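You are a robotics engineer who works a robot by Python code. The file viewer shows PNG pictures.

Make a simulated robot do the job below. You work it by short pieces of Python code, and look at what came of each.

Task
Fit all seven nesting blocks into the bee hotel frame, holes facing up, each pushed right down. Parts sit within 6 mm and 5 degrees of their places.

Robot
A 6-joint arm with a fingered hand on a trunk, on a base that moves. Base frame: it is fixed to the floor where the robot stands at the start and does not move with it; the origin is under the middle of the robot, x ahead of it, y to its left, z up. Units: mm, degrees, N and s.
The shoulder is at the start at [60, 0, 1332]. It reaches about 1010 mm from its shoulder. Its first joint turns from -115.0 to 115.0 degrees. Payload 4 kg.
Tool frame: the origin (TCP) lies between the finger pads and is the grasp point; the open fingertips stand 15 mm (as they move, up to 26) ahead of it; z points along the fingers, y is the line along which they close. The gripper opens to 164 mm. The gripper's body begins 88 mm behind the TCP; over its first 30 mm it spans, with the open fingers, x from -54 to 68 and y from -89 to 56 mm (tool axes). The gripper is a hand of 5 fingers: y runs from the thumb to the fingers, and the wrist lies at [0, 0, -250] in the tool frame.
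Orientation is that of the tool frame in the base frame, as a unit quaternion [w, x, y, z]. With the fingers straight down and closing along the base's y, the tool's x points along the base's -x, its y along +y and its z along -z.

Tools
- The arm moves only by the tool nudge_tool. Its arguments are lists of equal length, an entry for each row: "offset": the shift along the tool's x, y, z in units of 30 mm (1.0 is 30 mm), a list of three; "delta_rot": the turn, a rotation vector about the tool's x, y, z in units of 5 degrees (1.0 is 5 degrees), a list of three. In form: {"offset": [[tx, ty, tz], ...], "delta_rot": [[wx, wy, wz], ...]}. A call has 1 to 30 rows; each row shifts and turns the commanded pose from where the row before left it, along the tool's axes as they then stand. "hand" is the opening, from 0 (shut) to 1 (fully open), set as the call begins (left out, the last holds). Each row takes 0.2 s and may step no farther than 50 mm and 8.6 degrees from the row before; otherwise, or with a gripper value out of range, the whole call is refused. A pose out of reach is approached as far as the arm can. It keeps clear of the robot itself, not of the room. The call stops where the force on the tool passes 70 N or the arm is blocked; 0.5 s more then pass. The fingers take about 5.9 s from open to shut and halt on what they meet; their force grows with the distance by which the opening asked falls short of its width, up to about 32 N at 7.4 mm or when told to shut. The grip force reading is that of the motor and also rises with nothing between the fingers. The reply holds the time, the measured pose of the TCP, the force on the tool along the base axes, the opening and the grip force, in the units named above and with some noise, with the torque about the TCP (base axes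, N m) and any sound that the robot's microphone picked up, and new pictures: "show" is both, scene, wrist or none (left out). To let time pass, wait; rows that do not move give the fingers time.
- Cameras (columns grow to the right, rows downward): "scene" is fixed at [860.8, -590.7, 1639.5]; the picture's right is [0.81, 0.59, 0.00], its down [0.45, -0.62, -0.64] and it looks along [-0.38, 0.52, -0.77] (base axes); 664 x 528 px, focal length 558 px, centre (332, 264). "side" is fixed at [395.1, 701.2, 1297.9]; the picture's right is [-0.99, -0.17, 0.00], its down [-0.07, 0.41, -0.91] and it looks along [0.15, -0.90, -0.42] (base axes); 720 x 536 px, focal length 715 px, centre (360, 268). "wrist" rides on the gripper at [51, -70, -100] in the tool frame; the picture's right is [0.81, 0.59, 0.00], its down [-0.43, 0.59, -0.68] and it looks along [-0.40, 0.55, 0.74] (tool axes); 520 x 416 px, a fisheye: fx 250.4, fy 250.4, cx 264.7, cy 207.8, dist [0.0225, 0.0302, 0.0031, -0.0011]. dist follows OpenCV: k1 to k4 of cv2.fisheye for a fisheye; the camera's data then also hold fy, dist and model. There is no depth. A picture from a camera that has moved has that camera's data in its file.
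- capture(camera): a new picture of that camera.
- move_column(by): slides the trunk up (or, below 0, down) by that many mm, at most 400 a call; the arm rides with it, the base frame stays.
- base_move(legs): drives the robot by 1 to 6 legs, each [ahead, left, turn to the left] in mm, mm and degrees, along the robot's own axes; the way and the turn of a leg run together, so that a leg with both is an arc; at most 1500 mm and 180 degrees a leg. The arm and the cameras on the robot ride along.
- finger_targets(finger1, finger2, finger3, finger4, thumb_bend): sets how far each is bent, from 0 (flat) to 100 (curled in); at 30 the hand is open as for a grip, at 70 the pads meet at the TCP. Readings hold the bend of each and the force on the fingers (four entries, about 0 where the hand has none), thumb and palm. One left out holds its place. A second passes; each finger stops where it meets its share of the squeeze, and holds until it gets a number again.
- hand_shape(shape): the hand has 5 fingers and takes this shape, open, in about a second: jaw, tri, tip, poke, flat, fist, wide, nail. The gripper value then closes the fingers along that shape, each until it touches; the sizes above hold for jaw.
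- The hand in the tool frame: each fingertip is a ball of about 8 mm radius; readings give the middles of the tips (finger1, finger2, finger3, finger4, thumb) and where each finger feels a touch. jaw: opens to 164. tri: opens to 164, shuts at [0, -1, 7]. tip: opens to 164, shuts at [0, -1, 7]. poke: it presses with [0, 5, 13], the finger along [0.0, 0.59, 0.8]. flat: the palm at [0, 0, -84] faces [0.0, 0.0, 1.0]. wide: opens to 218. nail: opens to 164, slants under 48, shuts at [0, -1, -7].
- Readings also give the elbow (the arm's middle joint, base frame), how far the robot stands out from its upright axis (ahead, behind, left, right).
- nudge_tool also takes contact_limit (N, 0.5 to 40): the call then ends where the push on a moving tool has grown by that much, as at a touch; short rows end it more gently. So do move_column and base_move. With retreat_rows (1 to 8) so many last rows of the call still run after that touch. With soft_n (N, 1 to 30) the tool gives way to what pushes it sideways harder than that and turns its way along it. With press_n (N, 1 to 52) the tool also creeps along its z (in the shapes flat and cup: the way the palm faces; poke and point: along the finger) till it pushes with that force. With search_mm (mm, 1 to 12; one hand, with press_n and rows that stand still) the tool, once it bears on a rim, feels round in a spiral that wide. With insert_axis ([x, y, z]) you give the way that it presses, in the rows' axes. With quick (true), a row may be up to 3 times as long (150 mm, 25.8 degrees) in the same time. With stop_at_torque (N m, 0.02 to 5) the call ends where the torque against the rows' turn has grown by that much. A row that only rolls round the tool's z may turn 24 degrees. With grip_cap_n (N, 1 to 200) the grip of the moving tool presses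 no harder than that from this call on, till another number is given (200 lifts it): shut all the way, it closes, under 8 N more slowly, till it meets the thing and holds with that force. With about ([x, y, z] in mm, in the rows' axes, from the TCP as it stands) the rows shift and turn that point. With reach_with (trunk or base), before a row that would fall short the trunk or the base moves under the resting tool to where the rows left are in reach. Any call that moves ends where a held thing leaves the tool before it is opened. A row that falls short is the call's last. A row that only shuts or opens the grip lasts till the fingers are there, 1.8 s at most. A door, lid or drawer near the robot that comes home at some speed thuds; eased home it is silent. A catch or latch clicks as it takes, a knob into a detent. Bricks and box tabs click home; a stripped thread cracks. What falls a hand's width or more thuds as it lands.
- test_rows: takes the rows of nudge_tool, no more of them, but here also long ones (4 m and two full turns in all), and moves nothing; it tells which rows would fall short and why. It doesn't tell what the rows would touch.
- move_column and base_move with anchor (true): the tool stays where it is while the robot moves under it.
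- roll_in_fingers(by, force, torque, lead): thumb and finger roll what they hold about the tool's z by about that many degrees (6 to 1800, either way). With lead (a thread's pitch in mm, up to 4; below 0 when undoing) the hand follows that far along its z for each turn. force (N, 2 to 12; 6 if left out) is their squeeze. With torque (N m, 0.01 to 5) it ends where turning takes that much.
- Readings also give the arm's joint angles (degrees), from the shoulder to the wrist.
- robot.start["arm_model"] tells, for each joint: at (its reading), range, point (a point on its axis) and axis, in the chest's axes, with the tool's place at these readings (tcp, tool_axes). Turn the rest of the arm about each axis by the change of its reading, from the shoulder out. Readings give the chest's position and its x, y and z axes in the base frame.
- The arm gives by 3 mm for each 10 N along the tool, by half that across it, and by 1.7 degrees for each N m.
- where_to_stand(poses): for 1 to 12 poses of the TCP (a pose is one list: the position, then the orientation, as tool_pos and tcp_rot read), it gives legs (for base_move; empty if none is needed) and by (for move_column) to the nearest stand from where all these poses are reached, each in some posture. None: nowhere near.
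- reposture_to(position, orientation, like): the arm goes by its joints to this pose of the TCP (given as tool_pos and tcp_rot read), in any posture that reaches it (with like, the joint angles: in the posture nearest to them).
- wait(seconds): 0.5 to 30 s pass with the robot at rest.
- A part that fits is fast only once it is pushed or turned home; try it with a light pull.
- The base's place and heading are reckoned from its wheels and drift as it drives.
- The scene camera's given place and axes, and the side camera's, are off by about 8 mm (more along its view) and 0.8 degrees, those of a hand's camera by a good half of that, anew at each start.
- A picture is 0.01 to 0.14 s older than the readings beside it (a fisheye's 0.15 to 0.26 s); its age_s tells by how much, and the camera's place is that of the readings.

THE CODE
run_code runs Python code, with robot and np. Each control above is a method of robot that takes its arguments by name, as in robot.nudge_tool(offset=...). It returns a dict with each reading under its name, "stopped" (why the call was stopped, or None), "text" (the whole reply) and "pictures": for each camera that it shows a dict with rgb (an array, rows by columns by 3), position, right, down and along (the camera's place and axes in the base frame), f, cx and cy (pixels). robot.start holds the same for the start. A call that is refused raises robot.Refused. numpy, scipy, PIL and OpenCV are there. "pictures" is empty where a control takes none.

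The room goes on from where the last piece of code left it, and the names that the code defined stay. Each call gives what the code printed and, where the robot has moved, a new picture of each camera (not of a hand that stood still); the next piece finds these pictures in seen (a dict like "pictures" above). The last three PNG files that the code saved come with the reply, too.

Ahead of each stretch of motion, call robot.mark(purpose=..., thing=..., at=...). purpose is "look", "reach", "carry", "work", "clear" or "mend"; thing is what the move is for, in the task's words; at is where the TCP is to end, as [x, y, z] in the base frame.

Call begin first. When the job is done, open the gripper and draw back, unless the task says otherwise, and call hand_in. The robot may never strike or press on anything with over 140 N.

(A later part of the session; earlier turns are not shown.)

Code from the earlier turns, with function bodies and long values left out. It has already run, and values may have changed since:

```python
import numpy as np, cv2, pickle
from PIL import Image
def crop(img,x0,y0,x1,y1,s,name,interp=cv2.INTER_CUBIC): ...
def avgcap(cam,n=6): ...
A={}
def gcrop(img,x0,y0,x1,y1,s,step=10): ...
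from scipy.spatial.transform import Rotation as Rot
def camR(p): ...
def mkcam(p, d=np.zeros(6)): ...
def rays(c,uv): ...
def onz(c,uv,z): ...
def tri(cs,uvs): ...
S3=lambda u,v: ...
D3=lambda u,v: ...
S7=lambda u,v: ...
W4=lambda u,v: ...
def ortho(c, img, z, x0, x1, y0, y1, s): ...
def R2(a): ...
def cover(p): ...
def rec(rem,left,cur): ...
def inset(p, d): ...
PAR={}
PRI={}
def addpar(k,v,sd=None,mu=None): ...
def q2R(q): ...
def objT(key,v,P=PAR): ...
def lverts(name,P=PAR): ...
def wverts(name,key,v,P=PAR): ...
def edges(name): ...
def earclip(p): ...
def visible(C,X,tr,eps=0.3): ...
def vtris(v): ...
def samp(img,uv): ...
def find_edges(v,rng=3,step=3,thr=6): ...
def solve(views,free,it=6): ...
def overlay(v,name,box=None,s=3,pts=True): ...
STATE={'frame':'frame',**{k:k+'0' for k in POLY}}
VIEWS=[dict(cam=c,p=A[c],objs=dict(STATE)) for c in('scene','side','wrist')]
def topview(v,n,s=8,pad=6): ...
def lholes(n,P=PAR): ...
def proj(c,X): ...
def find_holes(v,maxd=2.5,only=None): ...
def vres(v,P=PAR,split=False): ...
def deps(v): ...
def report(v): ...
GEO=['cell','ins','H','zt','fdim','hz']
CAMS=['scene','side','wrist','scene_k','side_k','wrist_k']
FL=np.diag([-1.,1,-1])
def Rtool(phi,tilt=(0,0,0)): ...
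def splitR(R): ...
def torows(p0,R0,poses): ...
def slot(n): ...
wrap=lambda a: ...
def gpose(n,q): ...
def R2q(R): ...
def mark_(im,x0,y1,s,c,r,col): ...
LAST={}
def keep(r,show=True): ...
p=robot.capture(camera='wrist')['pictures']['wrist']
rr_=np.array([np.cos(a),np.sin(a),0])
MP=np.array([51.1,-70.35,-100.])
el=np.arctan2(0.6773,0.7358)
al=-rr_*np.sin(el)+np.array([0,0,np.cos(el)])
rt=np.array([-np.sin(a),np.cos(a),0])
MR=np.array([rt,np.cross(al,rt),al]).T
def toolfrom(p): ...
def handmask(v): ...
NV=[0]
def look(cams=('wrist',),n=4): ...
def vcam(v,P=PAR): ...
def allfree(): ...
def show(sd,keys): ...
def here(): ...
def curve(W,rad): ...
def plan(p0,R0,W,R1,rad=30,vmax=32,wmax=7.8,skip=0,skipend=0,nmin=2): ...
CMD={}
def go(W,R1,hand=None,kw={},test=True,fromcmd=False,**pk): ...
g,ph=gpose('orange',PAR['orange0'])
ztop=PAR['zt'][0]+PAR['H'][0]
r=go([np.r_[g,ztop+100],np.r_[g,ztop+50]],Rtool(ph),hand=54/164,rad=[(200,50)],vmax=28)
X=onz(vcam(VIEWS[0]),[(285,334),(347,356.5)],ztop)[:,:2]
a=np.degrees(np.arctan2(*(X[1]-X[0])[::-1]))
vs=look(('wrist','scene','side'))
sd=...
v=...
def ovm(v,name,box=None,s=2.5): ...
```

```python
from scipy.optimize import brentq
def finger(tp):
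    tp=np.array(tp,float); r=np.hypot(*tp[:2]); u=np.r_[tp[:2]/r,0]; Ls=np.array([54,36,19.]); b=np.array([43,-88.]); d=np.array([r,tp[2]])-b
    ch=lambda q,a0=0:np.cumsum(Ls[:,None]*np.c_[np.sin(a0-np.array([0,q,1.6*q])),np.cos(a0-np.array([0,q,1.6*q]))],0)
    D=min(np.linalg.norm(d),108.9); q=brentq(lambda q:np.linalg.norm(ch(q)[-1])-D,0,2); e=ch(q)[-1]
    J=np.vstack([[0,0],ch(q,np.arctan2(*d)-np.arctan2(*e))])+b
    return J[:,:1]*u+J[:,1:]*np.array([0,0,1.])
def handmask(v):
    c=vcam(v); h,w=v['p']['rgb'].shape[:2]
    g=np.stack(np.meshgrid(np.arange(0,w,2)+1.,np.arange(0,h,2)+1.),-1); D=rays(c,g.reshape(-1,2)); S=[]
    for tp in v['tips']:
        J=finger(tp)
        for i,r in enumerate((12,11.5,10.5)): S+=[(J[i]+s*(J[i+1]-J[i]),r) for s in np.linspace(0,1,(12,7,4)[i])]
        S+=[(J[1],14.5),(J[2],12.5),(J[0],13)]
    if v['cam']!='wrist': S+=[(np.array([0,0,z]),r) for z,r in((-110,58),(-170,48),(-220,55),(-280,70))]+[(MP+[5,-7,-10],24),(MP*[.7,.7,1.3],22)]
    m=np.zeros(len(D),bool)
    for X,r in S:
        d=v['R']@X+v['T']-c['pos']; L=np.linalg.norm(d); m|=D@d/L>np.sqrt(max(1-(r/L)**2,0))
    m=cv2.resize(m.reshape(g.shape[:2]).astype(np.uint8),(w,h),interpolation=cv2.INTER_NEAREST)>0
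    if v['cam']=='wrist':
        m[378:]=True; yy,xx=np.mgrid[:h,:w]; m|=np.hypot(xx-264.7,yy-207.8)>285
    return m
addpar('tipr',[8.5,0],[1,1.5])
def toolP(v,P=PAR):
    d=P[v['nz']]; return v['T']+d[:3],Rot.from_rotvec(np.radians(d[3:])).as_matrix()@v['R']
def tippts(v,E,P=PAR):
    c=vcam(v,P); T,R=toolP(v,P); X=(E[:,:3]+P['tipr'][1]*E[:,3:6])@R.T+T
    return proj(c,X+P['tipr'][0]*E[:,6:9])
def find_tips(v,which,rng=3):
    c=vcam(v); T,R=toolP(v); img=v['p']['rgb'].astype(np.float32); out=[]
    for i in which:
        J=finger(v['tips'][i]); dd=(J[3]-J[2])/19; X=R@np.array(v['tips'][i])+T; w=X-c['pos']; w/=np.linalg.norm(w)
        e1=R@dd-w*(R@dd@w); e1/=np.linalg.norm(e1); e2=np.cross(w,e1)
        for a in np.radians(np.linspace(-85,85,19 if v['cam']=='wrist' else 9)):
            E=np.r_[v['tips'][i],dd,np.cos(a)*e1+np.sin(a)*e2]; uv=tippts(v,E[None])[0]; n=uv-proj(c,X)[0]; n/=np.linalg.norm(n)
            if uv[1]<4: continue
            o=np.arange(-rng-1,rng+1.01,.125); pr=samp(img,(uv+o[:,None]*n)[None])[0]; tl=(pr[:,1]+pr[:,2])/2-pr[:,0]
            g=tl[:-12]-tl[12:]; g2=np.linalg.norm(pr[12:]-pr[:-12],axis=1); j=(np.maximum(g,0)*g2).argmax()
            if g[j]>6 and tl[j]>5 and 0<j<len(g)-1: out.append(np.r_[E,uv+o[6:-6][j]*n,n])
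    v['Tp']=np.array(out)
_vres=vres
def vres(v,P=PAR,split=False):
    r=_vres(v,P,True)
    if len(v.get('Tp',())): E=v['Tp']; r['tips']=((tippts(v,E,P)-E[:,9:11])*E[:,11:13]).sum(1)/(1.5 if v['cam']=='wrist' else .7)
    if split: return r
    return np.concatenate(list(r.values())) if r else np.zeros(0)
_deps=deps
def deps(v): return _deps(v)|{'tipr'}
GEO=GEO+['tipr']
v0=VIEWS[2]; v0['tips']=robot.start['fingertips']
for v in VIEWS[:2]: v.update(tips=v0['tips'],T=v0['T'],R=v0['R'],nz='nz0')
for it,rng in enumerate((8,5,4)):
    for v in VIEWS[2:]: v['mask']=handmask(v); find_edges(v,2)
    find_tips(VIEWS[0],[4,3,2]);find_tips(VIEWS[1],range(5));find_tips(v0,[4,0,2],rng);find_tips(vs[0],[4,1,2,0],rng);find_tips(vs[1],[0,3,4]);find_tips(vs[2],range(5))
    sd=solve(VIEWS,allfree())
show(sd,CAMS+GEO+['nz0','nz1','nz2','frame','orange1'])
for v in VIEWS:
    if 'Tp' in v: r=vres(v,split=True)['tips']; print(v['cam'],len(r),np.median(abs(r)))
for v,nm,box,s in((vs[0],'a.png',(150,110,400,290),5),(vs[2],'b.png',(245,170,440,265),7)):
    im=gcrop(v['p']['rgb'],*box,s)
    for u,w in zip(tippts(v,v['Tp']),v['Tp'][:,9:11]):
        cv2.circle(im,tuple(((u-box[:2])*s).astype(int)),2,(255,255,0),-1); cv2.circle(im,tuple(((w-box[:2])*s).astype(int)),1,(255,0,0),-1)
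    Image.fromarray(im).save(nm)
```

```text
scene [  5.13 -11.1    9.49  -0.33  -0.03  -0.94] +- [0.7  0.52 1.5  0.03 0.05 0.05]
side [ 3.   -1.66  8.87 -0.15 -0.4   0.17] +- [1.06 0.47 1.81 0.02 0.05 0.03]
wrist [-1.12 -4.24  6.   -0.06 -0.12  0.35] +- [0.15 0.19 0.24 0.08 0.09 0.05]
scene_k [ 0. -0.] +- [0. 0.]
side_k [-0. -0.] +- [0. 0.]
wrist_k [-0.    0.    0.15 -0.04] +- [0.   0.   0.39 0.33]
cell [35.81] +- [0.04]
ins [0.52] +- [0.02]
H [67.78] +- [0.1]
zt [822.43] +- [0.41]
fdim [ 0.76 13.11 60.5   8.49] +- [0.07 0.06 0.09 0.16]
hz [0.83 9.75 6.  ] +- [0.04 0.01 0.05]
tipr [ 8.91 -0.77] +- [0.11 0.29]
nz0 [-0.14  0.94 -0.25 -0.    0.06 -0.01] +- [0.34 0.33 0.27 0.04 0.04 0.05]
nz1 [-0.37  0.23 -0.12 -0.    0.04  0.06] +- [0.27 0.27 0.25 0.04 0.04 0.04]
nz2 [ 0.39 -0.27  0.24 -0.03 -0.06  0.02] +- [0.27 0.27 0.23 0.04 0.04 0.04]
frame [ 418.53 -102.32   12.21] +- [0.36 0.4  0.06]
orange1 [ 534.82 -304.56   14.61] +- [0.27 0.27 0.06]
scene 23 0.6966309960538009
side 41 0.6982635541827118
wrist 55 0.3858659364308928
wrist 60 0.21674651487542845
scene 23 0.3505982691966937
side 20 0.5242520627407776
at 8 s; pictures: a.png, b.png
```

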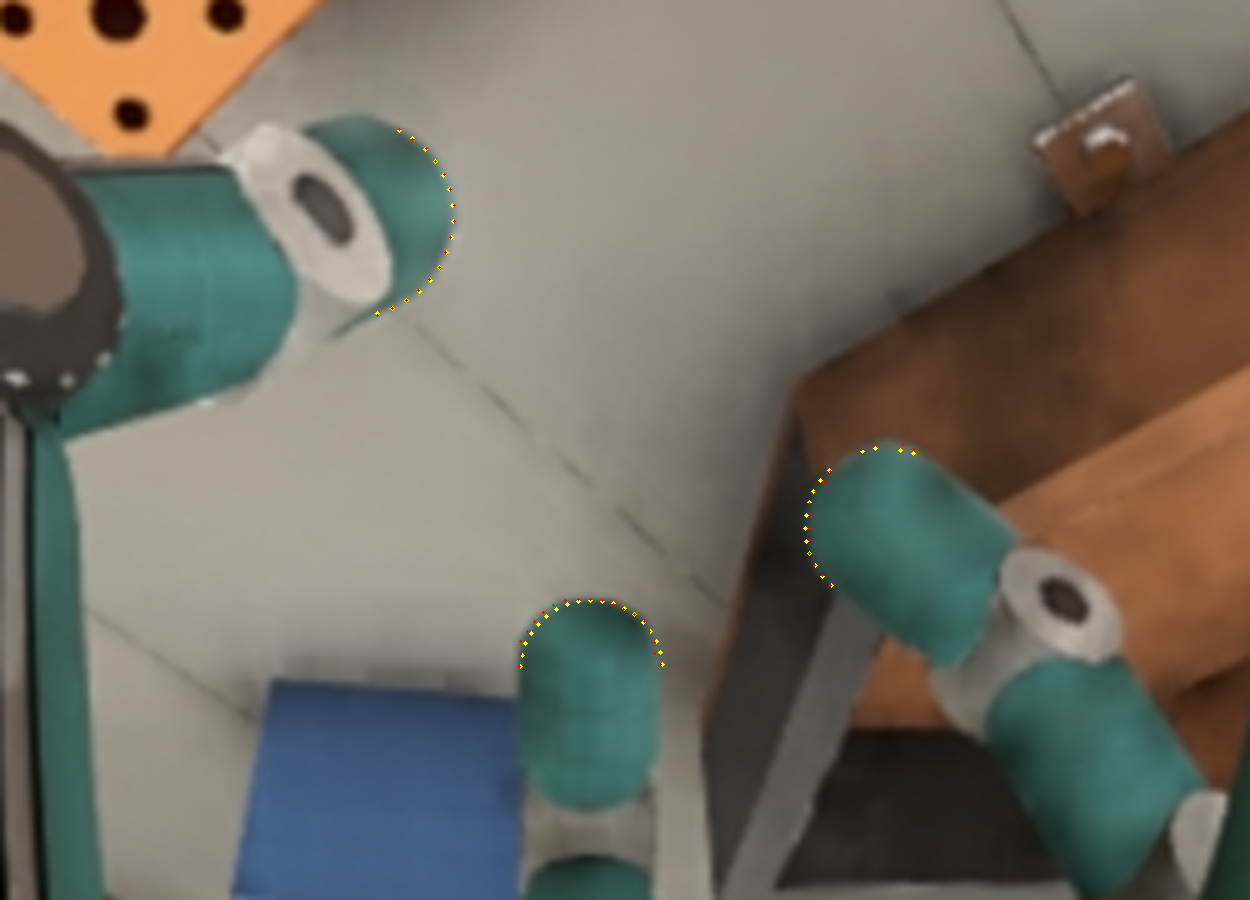

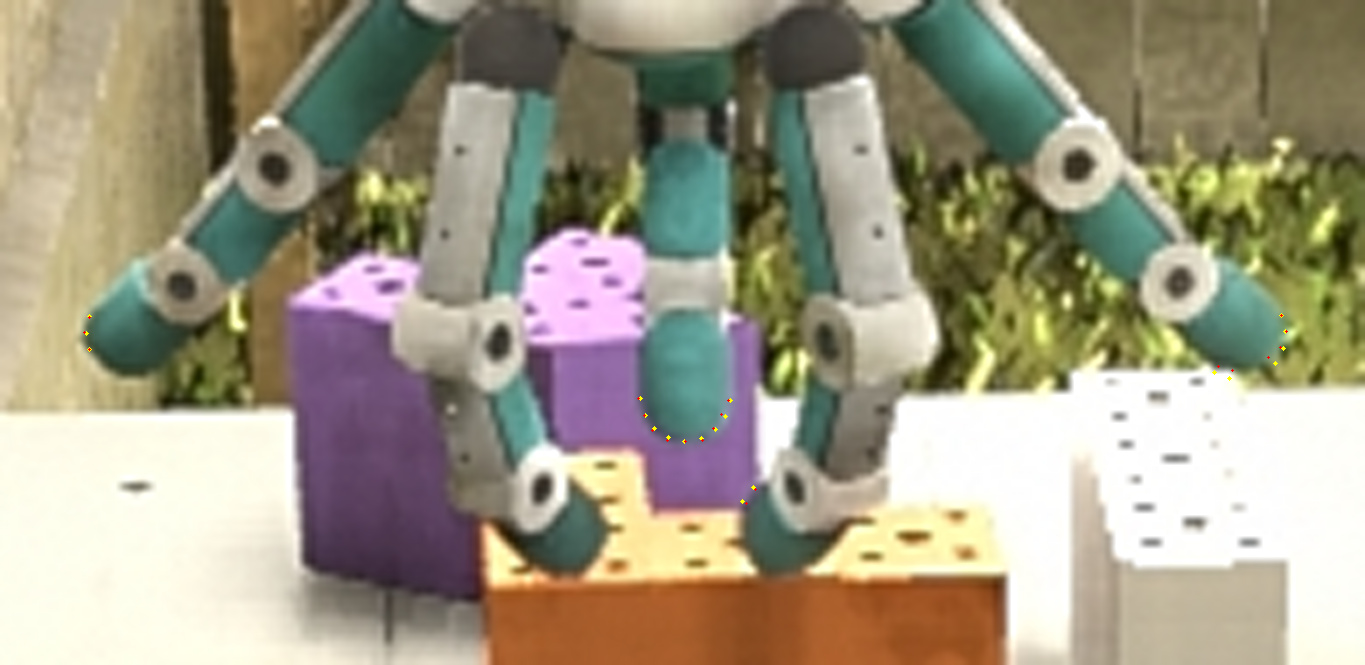

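```python
def ztop_(): return PAR['zt'][0]+PAR['H'][0]
def grasp_pose(n,d,lean,q=None):
    g,ph=gpose(n,PAR[STATE[n]] if q is None else q); R=Rtool(ph)@Rot.from_euler('y',lean,degrees=True).as_matrix()
    return np.r_[g,ztop_()-d]-R@[0,0,6],R
def fit(vs,rngs=(4,2,2),local=None,glob=True):
    for i,rng in enumerate(rngs):
        for v in vs: find_edges(v,rng if v['cam']=='wrist' else min(rng,3)); find_holes(v,3.5 if i==0 else 2)
        if i<len(rngs)-1 or not glob: sd=solve(vs,[vs[0]['nz']]+(local or []))
        else: sd=solve(VIEWS,allfree(),it=4)
    for v in vs: report(v)
    return sd
fl=lambda p:[round(float(x),1) for x in p]
G,RG=grasp_pose('orange',10,6)
robot.mark(purpose='reach',thing='orange nesting block',at=fl(G))
r=go([G+[0,0,48],G+[0,0,28]],RG,rad=[(50,18)],vmax=20)
vs=look(('wrist','scene','side')); sd=fit(vs); show(sd,['wrist','cell','ins','zt','H',vs[0]['nz'],'frame','orange1'])
ovm(vs[0],'a.png')
```

```text
t 9.4 stop None pos [575.9, -235.8, 914.8] phi 104.61 tilt [-1.54  5.69] F [0.7, 0.3, -0.1] M [0.01, 0.02, 0.03] w 55.0 gf 0.0 [0.0, 0.0, 0.0, 0.1, 0.1, 0.0]
 rows 6 at [ 577.36 -235.83  915.4 ] err [ 1.24 -0.12  1.22] [-0.16 -0.03  0.01]
wrist {'frame': (136, 0.19), 'white': (136, 0.18), 'orange': (172, 0.16), 'purple': (64, 0.16), 'green': (93, 0.19), 'blue': (33, 0.33), 'red': (10, 0.13), 'yellow': (30, 0.25), 'h_white': (9, 0.1), 'h_orange': (15, 0.06), 'h_purple': (6, 0.05), 'h_green': (3, 0.04)}
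scene {'frame': (103, 0.09), 'white': (63, 0.14), 'orange': (77, 0.13), 'purple': (92, 0.12), 'green': (101, 0.13), 'blue': (54, 0.14), 'red': (25, 0.24), 'yellow': (49, 0.24), 'h_white': (9, 0.05), 'h_orange': (16, 0.03), 'h_purple': (16, 0.03), 'h_green': (20, 0.03), 'h_blue': (6, 0.02), 'h_red': (2, 0.04), 'h_yellow': (3, 0.05)}
side {'frame': (446, 0.22), 'white': (56, 0.21), 'orange': (61, 0.37), 'purple': (34, 0.34), 'green': (103, 0.22), 'blue': (87, 0.23), 'red': (93, 0.2), 'yellow': (143, 0.25), 'h_white': (1, 0.18), 'h_orange': (2, 0.08), 'h_blue': (2, 0.04), 'h_red': (6, 0.05), 'h_yellow': (11, 0.03)}
wrist [-1.01 -4.42  5.66 -0.18 -0.13  0.32] +- [0.14 0.18 0.23 0.06 0.07 0.05]
cell [35.88] +- [0.04]
ins [0.51] +- [0.01]
zt [821.12] +- [0.36]
H [67.91] +- [0.08]
nz3 [-0.9  -0.59  1.26  0.13 -0.06  0.04] +- [0.19 0.19 0.19 0.03 0.03 0.04]
frame [ 419.02 -101.47   12.21] +- [0.31 0.34 0.06]
orange1 [ 535.49 -304.11   14.62] +- [0.22 0.22 0.06]
at 9 s; pictures: scene, wrist, side, a.png
```

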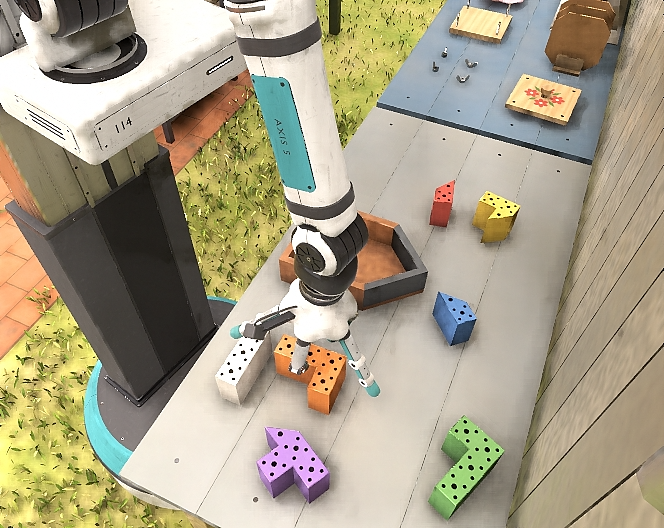

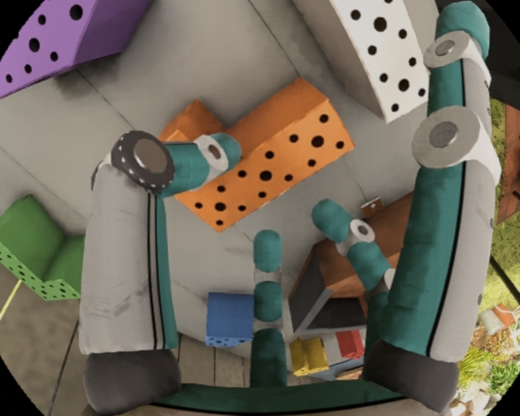

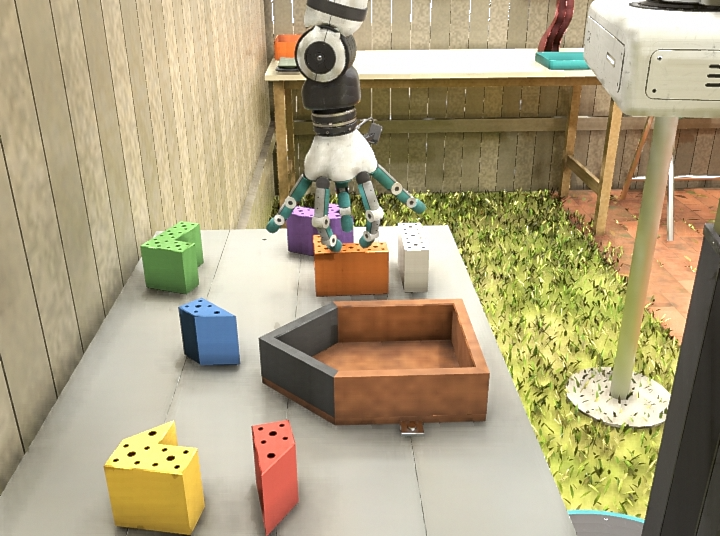

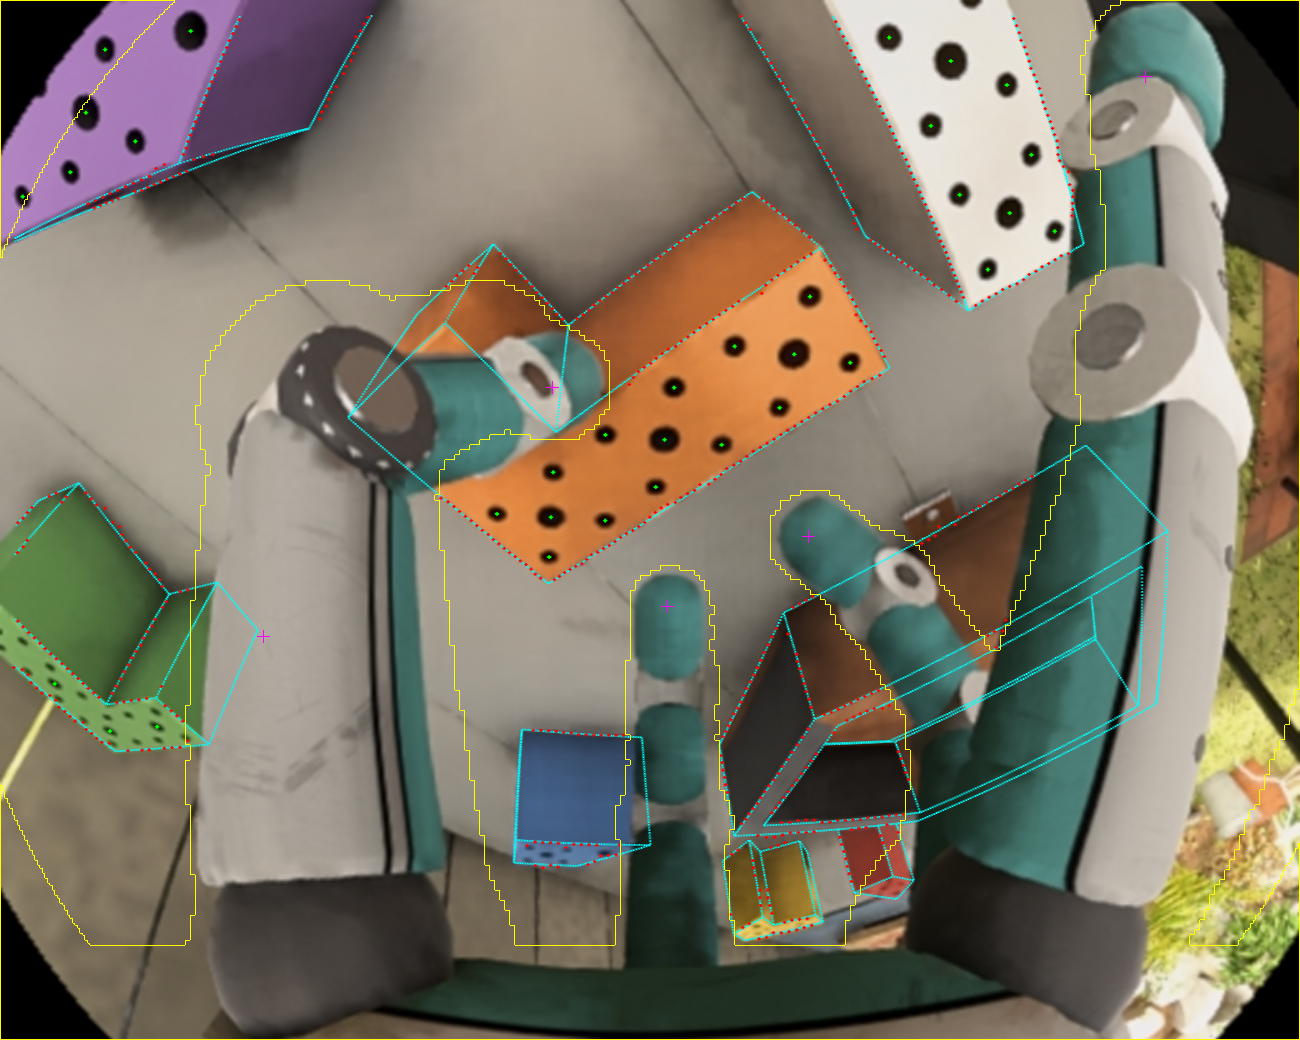

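```python
NZ=np.array([.7,.7,.7,.1,.1,.1])
for k in PRI:
    if k.startswith('nz') and k!='nz0': PRI[k]=(PRI[k][0],NZ.copy())
PRI['nz0']=(np.zeros(6),np.array([4,4,.7,.1,.1,.3]))
_look=look
def look(cams=('wrist','scene','side'),n=4):
    o=_look(cams,n); PRI[o[0]['nz']]=(np.zeros(6),NZ.copy()); return o
old=vs; vs=look(); sd=fit(vs); show(sd,['wrist','wrist_k','cell','ins','zt','H','nz1','nz2','nz3',vs[0]['nz'],'frame','orange1'])
print(old[0]['T'],vs[0]['T'],toolP(old[0])[0],toolP(vs[0])[0])
for i in range(3):
    p=robot.capture(camera='wrist')['pictures']['wrist']; print(p['position'],p['age_s'])
```

```text
wrist {'frame': (137, 0.13), 'white': (138, 0.19), 'orange': (172, 0.15), 'purple': (60, 0.18), 'green': (94, 0.16), 'blue': (33, 0.27), 'red': (10, 0.12), 'yellow': (32, 0.26), 'h_white': (9, 0.08), 'h_orange': (15, 0.06), 'h_purple': (6, 0.05), 'h_green': (3, 0.04)}
scene {'frame': (106, 0.12), 'white': (62, 0.14), 'orange': (76, 0.12), 'purple': (91, 0.12), 'green': (84, 0.14), 'blue': (54, 0.13), 'red': (25, 0.25), 'yellow': (48, 0.25), 'h_white': (9, 0.05), 'h_orange': (16, 0.03), 'h_purple': (16, 0.03), 'h_green': (20, 0.03), 'h_blue': (6, 0.03), 'h_red': (2, 0.04), 'h_yellow': (3, 0.05)}
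side {'frame': (445, 0.22), 'white': (56, 0.26), 'orange': (63, 0.36), 'purple': (35, 0.36), 'green': (103, 0.24), 'blue': (87, 0.24), 'red': (93, 0.23), 'yellow': (143, 0.25), 'h_white': (1, 0.18), 'h_orange': (2, 0.08), 'h_blue': (2, 0.04), 'h_red': (6, 0.05), 'h_yellow': (11, 0.03)}
wrist [-0.88 -4.49  5.59 -0.25 -0.2   0.41] +- [0.15 0.19 0.22 0.06 0.07 0.05]
wrist_k [0.   0.   0.27 0.29] +- [0.   0.   0.23 0.21]
cell [35.83] +- [0.04]
ins [0.51] +- [0.01]
zt [821.4] +- [0.49]
H [67.8] +- [0.09]
nz1 [-0.5   0.84 -0.88 -0.06  0.08  0.02] +- [0.49 0.47 0.43 0.05 0.06 0.05]
nz2 [ 1.67  0.22 -0.7  -0.11 -0.02 -0.  ] +- [0.38 0.38 0.33 0.05 0.05 0.05]
nz3 [-0.59 -0.67  1.23  0.11 -0.04  0.03] +- [0.36 0.36 0.33 0.04 0.05 0.05]
nz4 [-0.59 -0.66  1.23  0.11 -0.04  0.03] +- [0.36 0.36 0.33 0.04 0.05 0.05]
frame [ 420.06 -101.55   12.08] +- [0.46 0.5  0.07]
orange1 [ 535.8  -304.09   14.49] +- [0.37 0.37 0.07]
[ 577.36 -235.83  915.4 ] [ 577.36 -235.83  915.4 ] [ 576.77 -236.5   916.63] [ 576.76 -236.5   916.63]
[ 556.  -313.8 1020.4] 0.207
[ 556.  -313.8 1020.4] 0.207
[ 556.  -313.8 1020.4] 0.207
at 9 s; pictures: none, as the robot has not moved
```

```python
r=keep(robot.wait(seconds=0.5))
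vs=look(('wrist',)); sd=fit(vs,glob=False); print(vs[0]['T'],toolP(vs[0])[0],PAR[vs[0]['nz']],splitR(toolP(vs[0])[1]),splitR(toolP(old[0])[1]))
VIEWS[:]=[v for v in VIEWS if v.get('nz')!='nz4']
```

```text
t 9.9 stop None pos [575.9, -235.9, 914.8] phi 104.61 tilt [-1.54  5.69] F [0.2, 0.3, 0.3] M [-0.01, 0.01, -0.03] w 55.0 gf 0.1 [0.0, 0.1, 0.0, 0.0, 0.1, 0.0]
wrist {'frame': (129, 0.17), 'white': (132, 0.15), 'orange': (174, 0.18), 'purple': (60, 0.13), 'green': (97, 0.19), 'blue': (37, 0.25), 'red': (9, 0.12), 'yellow': (33, 0.31), 'h_white': (8, 0.05), 'h_orange': (15, 0.04), 'h_purple': (5, 0.03), 'h_green': (3, 0.06)}
[ 577.37 -235.86  915.5 ] [ 576.73 -236.35  915.6 ] [-0.64 -0.48  0.1   0.08 -0.04  0.07] (np.float64(104.64988318431986), array([-1.61,  5.7 ,  0.  ])) (np.float64(104.64962530410534), array([-1.57,  5.74,  0.  ]))
at 10 s; pictures: scene, wrist, side
```

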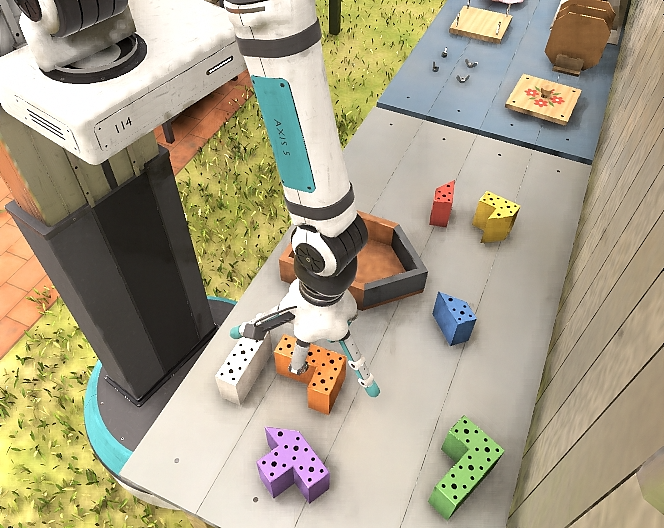

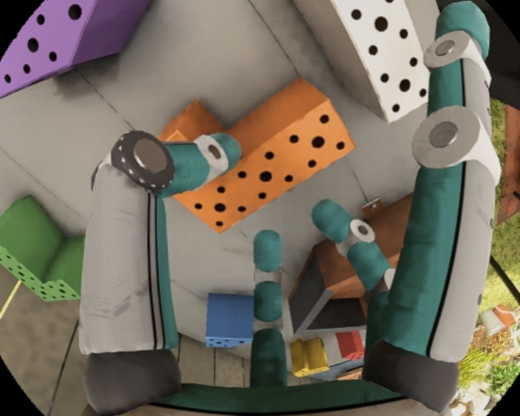

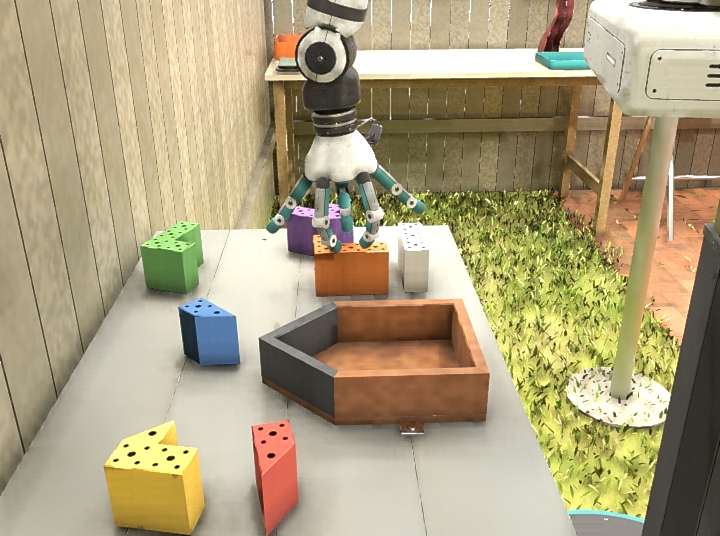

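```python
VIEWS[:]=[v for v in VIEWS if v.get('nz')!='nz3']
def go(W,R1,start=None,hand=None,kw={},test=True,rest=True,**pk):
    p0,R0=start if start is not None else here(); ps=plan(p0,R0,W,R1,**pk); rows=torows(p0,R0,ps)
    if test:
        tx=robot.test_rows(**torows(p0,R0,ps[::-1][::2][::-1] if len(ps)>30 else ps))['text']
        if not tx.startswith('every row'): print('NOT MOVED:',tx); raise RuntimeError(tx)
    n=len(ps); cuts=[0,n] if n<=30 else [0,n-30,n]
    for a,b in zip(cuts[:-1],cuts[1:]):
        k=dict(kw)
        if hand is not None and a==0: k['hand']=hand
        r=keep(robot.nudge_tool(offset=rows['offset'][a:b],delta_rot=rows['delta_rot'][a:b],**k))
        ex=[l for l in r['text'].split('\n') if l.split(':')[0] not in robot.start]
        if ex: print('  !',ex)
        if r['stopped']: break
    if rest: keep(robot.wait(seconds=0.5),False); print('  rest F',LAST['force'],'M',LAST['moment'])
    CMD.update(p=np.array(W[-1],float),R=R1); print('  rows',n,'aim',CMD['p']); return r
def meas(local=None,cams=('wrist','scene','side'),glob=False,rngs=(4,2,2)):
    global vs
    vs=look(cams); sd=fit(vs,rngs,local,glob); T,R=toolP(vs[0]); f,tv=splitR(R)
    print('tool',T,'phi %.2f'%f,tv[:2],'nz',PAR[vs[0]['nz']],'| vs aim',T-CMD['p'],np.degrees(Rot.from_matrix(R@CMD['R'].T).as_rotvec()))
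    if local: show(sd,local)
    return T,R
Z0=lambda n:dict(offset=[[0,0,0]]*n,delta_rot=[[0,0,0]]*n)
G,RG=grasp_pose('orange',10,6)
r=go([G+[0,0,15],G],RG,start=toolP(vs[0]),vmax=8,kw=dict(contact_limit=5),rest=False)
T,R=meas()
def inblock(n,X):
    Rb,tb=objT(STATE[n],vs[0]); return (X-tb)@Rb-[0,0,PAR['H'][0]]
print(inblock('orange',np.array(LAST['fingertips'])@R.T+T))
```

```text
t 11.8 stop None pos [576.6, -234.3, 885.4] phi 104.61 tilt [-1.54  5.69] F [-0.1, -0.3, -0.5] M [-0.01, 0.03, 0.03] w 55.0 gf 0.0 [0.0, 0.0, 0.0, 0.1, 0.0, 0.1]
  ! ["joints allow a turn about the tool's z of: [270.0, -70.0]"]
  rows 6 aim [ 577.26 -235.3   885.16]
wrist {'frame': (95, 0.13), 'white': (110, 0.16), 'orange': (179, 0.21), 'purple': (67, 0.13), 'green': (92, 0.13), 'blue': (38, 0.31), 'red': (1, 0.0), 'yellow': (11, 0.13), 'h_white': (4, 0.08), 'h_orange': (16, 0.05), 'h_purple': (1, 0.06), 'h_green': (1, 0.15)}
scene {'frame': (102, 0.12), 'white': (54, 0.13), 'orange': (61, 0.13), 'purple': (92, 0.13), 'green': (79, 0.13), 'blue': (55, 0.13), 'red': (25, 0.25), 'yellow': (48, 0.25), 'h_white': (7, 0.06), 'h_orange': (12, 0.03), 'h_purple': (16, 0.03), 'h_green': (20, 0.03), 'h_blue': (6, 0.02), 'h_red': (2, 0.04), 'h_yellow': (3, 0.05)}
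side {'frame': (446, 0.17), 'white': (52, 0.13), 'orange': (51, 0.25), 'purple': (18, 0.37), 'green': (103, 0.25), 'blue': (87, 0.13), 'red': (92, 0.25), 'yellow': (143, 0.25), 'h_white': (1, 0.15), 'h_orange': (1, 0.02), 'h_blue': (2, 0.04), 'h_red': (6, 0.05), 'h_yellow': (11, 0.03)}
tool [ 576.56 -235.31  885.86] phi 104.63 [-1.6   5.74] nz [-0.49 -0.14  0.6  -0.01  0.08 -0.  ] | vs aim [-0.69 -0.    0.69] [-0.08 -0.07  0.14]
[[-51.11  21.66  15.12]
 [ 35.88  84.34  -7.46]
 [ 75.9   84.93 -11.23]
 [166.04  21.26  -7.34]
 [ 56.14  21.18  -9.25]]
at 12 s; pictures: scene, wrist, side
```

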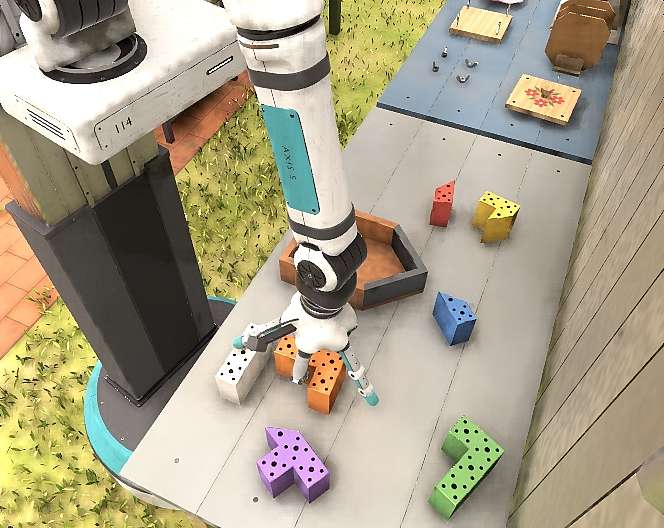

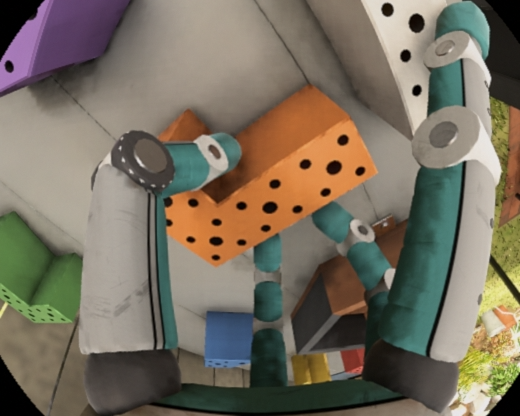

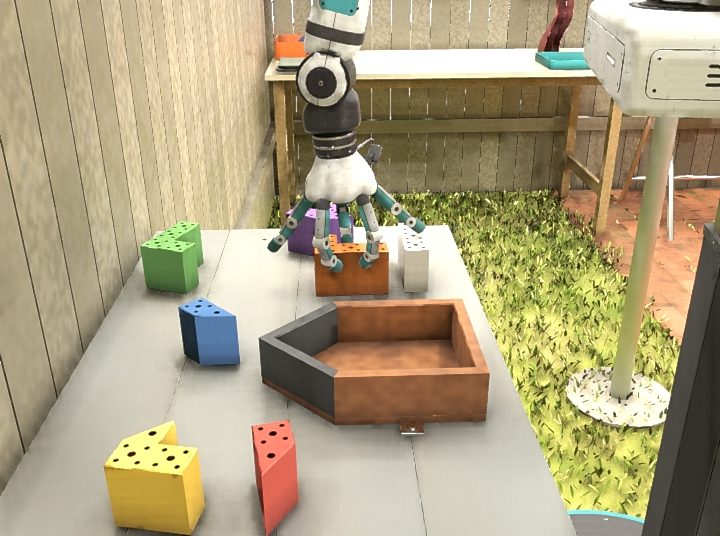

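```python
NH=[0]
def pose6(R,t): return np.r_[t+R@[0,0,PAR['H'][0]],Rot.from_matrix(R).as_euler('ZYX',degrees=True)]
def tohand(n):
    Rb,tb=objT(STATE[n],vs[0]); T,R=toolP(vs[0]); Rt=R@FL; NH[0]+=1; k='%s_h%d'%(n,NH[0])
    addpar(k,pose6(Rt.T@Rb,Rt.T@(tb-T)),[5,5,5,5,5,5]); STATE[n]=k; return k
def rehand(n):
    NH[0]+=1; k='%s_h%d'%(n,NH[0]); addpar(k,PAR[STATE[n]],[5,5,5,5,5,5]); STATE[n]=k; return k
def blockinfo(n):
    Rb,tb=objT(STATE[n],vs[0]); T,R=toolP(vs[0]); print(' block',tb,Rot.from_matrix(Rb).as_euler('ZYX',degrees=True),'tips',inblock(n,np.array(LAST['fingertips'])[[1,2,4]]@R.T+T).round(1).tolist())
r=keep(robot.nudge_tool(**Z0(1),hand=0,grip_cap_n=18)); print(r['text'])
keep(robot.wait(seconds=.5))
k=tohand('orange'); print(PAR[k]); T,R=meas([k]); blockinfo('orange'); ovm(vs[0],'a.png')
```

```text
t 13.5 stop None pos [576.3, -234.5, 885.1] phi 104.62 tilt [-1.56  5.81] F [-0.6, -0.2, 0.0] M [0.0, 0.08, 0.05] w 36.6 gf 17.5 [0.7, 8.4, 8.6, 0.0, 17.0, 0.0]
t: 13.5
tool_pos: [576.3, -234.5, 885.1]
tcp_rot: [-0.052, -0.127, 0.99, -0.007]
force: [-0.6, -0.2, 0.0]
mean force: [0.22, -0.13, 0.25]
moment: [0.0, 0.08, 0.05]
width: 36.6
finger_force: 17.5
shape: tri
bend: [15.0, 63.0, 63.0, 16.0, 61.0]
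finger forces: [0.7, 8.4, 8.6, 0.0, 17.0, 0.0]
fingertips: [[102.0, -32.8, -1.9], [12.9, 19.8, 6.1], [-12.3, 20.1, 6.4], [-101.0, -33.0, -0.2], [-0.5, -25.7, 5.7]]
touch: [[101.2, -33.3, 7.1], [12.6, 13.7, 5.9], [-12.0, 13.8, 5.7], -, [-0.2, -20.8, 6.6]]
joint angles: [4.2, 51.9, 0.0, 114.7, -6.0, 19.0, -102.9]
elbow: [469.5, -221.4, 1517.3]
joints allow a turn about the tool's z of: [270.0, -70.0]
trunk travel left (down, up): [-860.0, 130.0]
robot x, y, heading: [107.2, -196.3, -0.1]
stands out: [585.0, 336.0, 310.0, 310.0]
chest position: [109.6, -196.5, 1331.8]
chest axes: [[1.0, 0.0011, -0.0017], [-0.0011, 1.0, -0.0007], [0.0017, 0.0007, 1.0]]
t 14.0 stop None pos [576.1, -234.6, 885.4] phi 104.61 tilt [-1.68  5.91] F [-0.3, -0.9, 1.0] M [-0.15, 0.18, -0.01] w 36.4 gf 18.5 [2.4, 8.9, 8.9, 0.0, 17.7, 0.1]
[-56.85 -56.26  -2.67  -0.14  -5.96   0.11]
wrist {'frame': (77, 0.12), 'white': (112, 0.19), 'orange': (177, 0.13), 'purple': (69, 0.13), 'green': (99, 0.2), 'blue': (37, 0.24), 'yellow': (10, 0.13), 'h_white': (1, 0.13), 'h_orange': (15, 0.05), 'h_purple': (1, 0.2), 'h_green': (1, 0.1)}
scene {'frame': (102, 0.12), 'white': (59, 0.13), 'orange': (62, 0.24), 'purple': (91, 0.13), 'green': (79, 0.13), 'blue': (55, 0.13), 'red': (25, 0.25), 'yellow': (47, 0.25), 'h_white': (8, 0.24), 'h_orange': (12, 0.04), 'h_purple': (16, 0.04), 'h_green': (20, 0.03), 'h_blue': (6, 0.02), 'h_red': (2, 0.04), 'h_yellow': (3, 0.05)}
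side {'frame': (447, 0.2), 'white': (51, 0.37), 'orange': (44, 0.37), 'purple': (17, 0.37), 'green': (103, 0.25), 'blue': (87, 0.13), 'red': (92, 0.25), 'yellow': (143, 0.25), 'h_white': (1, 0.19), 'h_orange': (1, 0.11), 'h_blue': (2, 0.04), 'h_red': (6, 0.05), 'h_yellow': (11, 0.03)}
tool [ 576.3  -235.4   885.99] phi 104.64 [-1.69  5.82] nz [-0.27 -0.51 -0.9   0.02 -0.09  0.  ] | vs aim [-0.96 -0.09  0.83] [-0.18  0.01  0.16]
orange_h1 [-56.91 -56.9   -2.53  -0.02  -5.82   0.66] +- [0.05 0.06 0.1  0.05 0.06 0.07]
 block [ 535.25 -304.33  821.86] [14.63  0.24  0.49] tips [[43.4, 76.6, -8.9], [68.4, 76.9, -11.7], [56.8, 31.1, -9.3]]
at 14 s; pictures: scene, wrist, side, a.png
```

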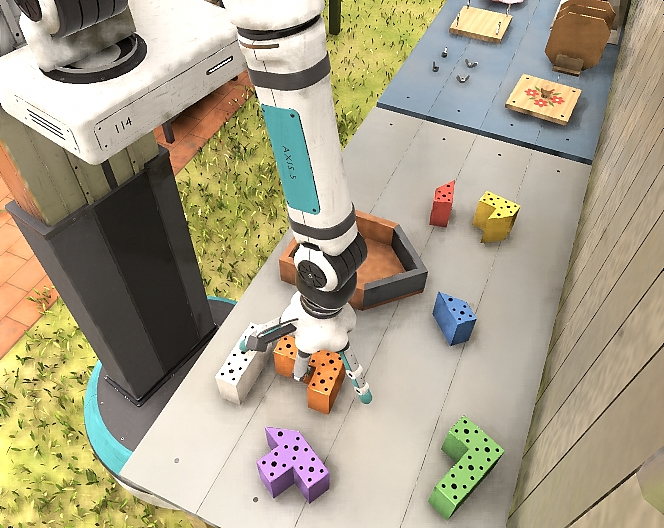

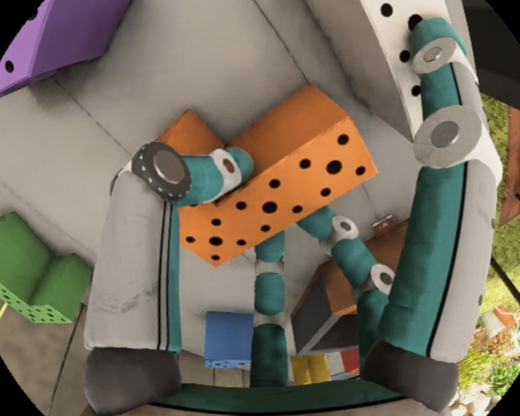

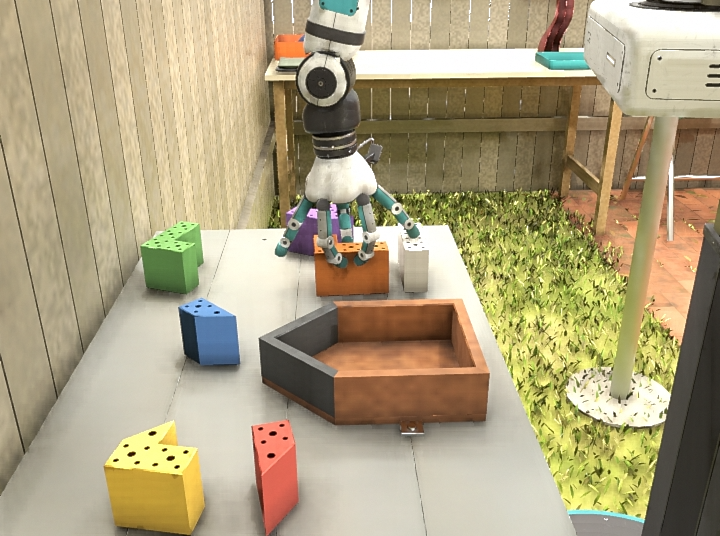

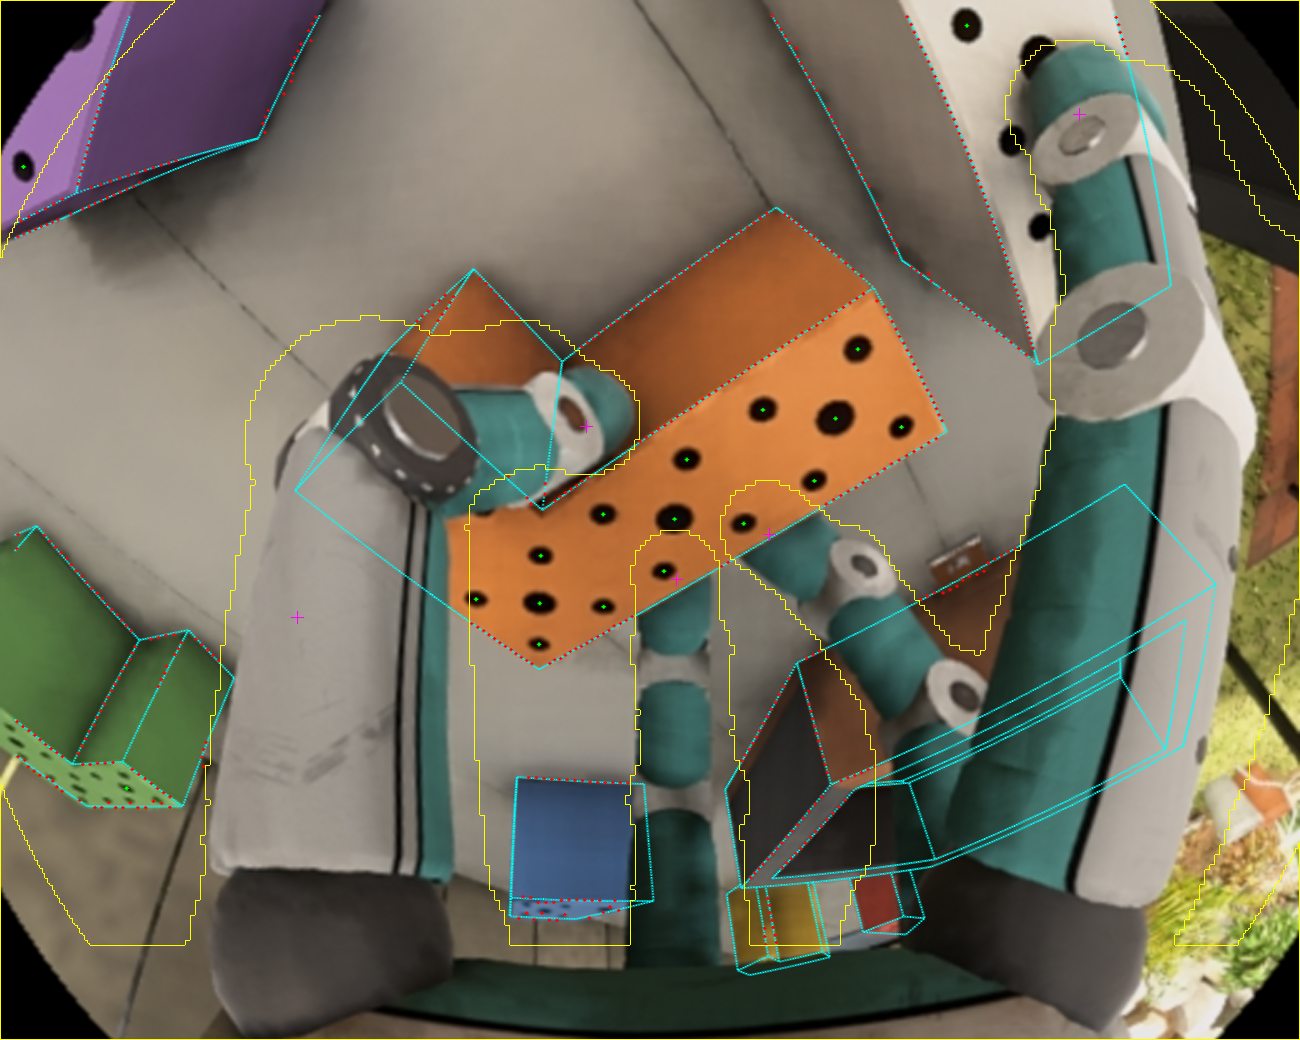

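```python
print(LAST['fingertips'],LAST['bend'])
def Rz(a): return Rot.from_euler('z',a,degrees=True).as_matrix()
def zfloor(): return PAR['zt'][0]+PAR['fdim'][3]
def place_pose(n,up,bias=(0,0),dyaw=0):
    # tool pose that holds the block upright over its slot, its bottom 'up' above the frame's floor
    q=slot(n); cen=np.r_[lverts(n)[:,:2].mean(0),0]; Rb=Rz(q[2]+dyaw); tb=np.r_[q[:2]+R2(PAR['frame'][2])@np.array(bias,float),zfloor()+up]+(Rz(q[2])-Rb)@cen
    h=PAR[STATE[n]]; Rh=Rot.from_euler('ZYX',h[3:],degrees=True).as_matrix(); th=h[:3]-Rh@[0,0,PAR['H'][0]]
    Rt=Rb@Rh.T; return tb-Rt@th,Rt@FL
def slot_err(n,v=None,pr=True):
    V=wverts(n,STATE[n],v or vs[0]); q=slot(n); N=lverts(n)@Rz(q[2]).T+np.r_[q[:2],zfloor()]; D=(V-N)@Rz(PAR['frame'][2]); m=len(V)//2
    Rb,_=objT(STATE[n],v or vs[0]); e=np.degrees(Rot.from_matrix(Rb@Rz(q[2]).T).as_rotvec())@Rz(PAR['frame'][2])
    if pr: print(' ',n,'bottom off',D[m:].mean(0),'top off',D[:m].mean(0),'rot',e)
    return D
def renew(n):
    NH[0]+=1; old=STATE[n]; k='%s%s%d'%(n,'_in' if '_in' in old else '_t',NH[0]); addpar(k,PAR[old],[10,10,10]); STATE[n]=k; return k
Ph,Rh=place_pose('orange',62,(2,2))
robot.mark(purpose='carry',thing='orange nesting block',at=fl(place_pose('orange',0)[0]))
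r=go([T+[0,0,95],np.r_[Ph[:2],T[2]+95],Ph],Rh,start=(T,R),rad=[(25,40),(40,20)],skip=70,vmax=25)
print(LAST['fingertips'],LAST['bend'])
k=rehand('orange'); kw_=renew('white'); T,R=meas([k,kw_],rngs=(5,3,2,2),glob=True); blockinfo('orange'); slot_err('orange'); ovm(vs[0],'a.png')
print(PAR['white0'],PAR['frame'],PAR['fdim'],PAR['cell'],PAR['ins'],PAR['zt'],PAR['wrist'])
```

```text
[[98.4, -31.6, -0.3], [12.9, 19.8, 6.1], [-12.3, 20.1, 6.4], [-99.8, -31.7, -0.2], [-0.5, -25.7, 5.7]] [18.0, 63.0, 63.0, 17.0, 61.0]
t 17.9 stop None pos [468.3, -37.6, 953.4] phi 11.95 tilt [5.74 1.99] F [-0.5, 0.9, -1.7] M [0.05, -0.01, 0.01] w 36.4 gf 17.9 [0.1, 9.9, 10.0, 0.1, 19.8, 0.0]
  ! ['touch: [-, [14.2, 13.2, 5.8], [-14.3, 12.6, 6.1], -, [0.1, -22.1, 6.3]]', "joints allow a turn about the tool's z of: [200.0, -150.0]"]
  rest F [0.3, 0.0, -1.9] M [0.03, 0.0, -0.01]
  rows 17 aim [466.63 -37.78 955.7 ]
[[88.9, -29.3, 5.0], [14.3, 18.6, 6.4], [-14.7, 18.2, 5.8], [-99.8, -31.7, -0.2], [-0.4, -26.4, 6.2]] [27.0, 63.0, 63.0, 17.0, 60.0]
wrist {'frame': (341, 0.28), 'white': (35, 0.14), 'orange': (166, 0.14), 'green': (21, 0.37), 'blue': (36, 0.19), 'yellow': (3, 0.36), 'h_white': (8, 0.07), 'h_orange': (15, 0.06), 'h_blue': (2, 0.15), 'h_red': (3, 0.13), 'h_yellow': (2, 0.09)}
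scene {'frame': (220, 0.12), 'white': (86, 0.23), 'orange': (32, 0.24), 'purple': (92, 0.12), 'green': (79, 0.14), 'blue': (56, 0.15), 'red': (24, 0.23), 'yellow': (48, 0.26), 'h_white': (12, 0.09), 'h_orange': (9, 0.05), 'h_purple': (16, 0.03), 'h_green': (20, 0.02), 'h_blue': (6, 0.02), 'h_red': (2, 0.03), 'h_yellow': (3, 0.06)}
side {'frame': (396, 0.21), 'white': (7, 0.33), 'orange': (61, 0.24), 'purple': (82, 0.3), 'green': (104, 0.22), 'blue': (87, 0.2), 'red': (92, 0.19), 'yellow': (143, 0.24), 'h_white': (1, 0.07), 'h_orange': (4, 0.04), 'h_blue': (2, 0.06), 'h_red': (6, 0.05), 'h_yellow': (11, 0.03)}
tool [468.3  -37.78 955.19] phi 12.13 [5.73 2.08] nz [ 0.23 -1.05  0.21  0.04  0.07  0.07] | vs aim [ 1.67 -0.   -0.51] [0.18 0.22 0.08]
orange_h2 [-57.11 -57.63  -3.    -0.41  -5.27   1.49] +- [0.13 0.13 0.26 0.07 0.07 0.07]
white_t3 [ 519.52 -346.9   102.19] +- [0.34 0.32 0.1 ]
 block [400.51   6.93 891.32] [-78.24   0.76   0.62] tips [[41.8, 76.3, -9.3], [70.7, 76.1, -11.3], [56.7, 31.4, -9.3]]
  orange bottom off [ 3.06  1.86 60.83] top off [ 2.32  0.97 60.82] rot [ 0.76 -0.62 -0.28]
[ 519.35 -346.82  102.2 ] [ 420.08 -100.95   12.04] [ 0.87 13.01 60.6   8.33] [35.85] [0.51] [821.75] [-0.88 -4.43  5.55 -0.26 -0.2   0.43]
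at 18 s; pictures: scene, wrist, side, a.png
```

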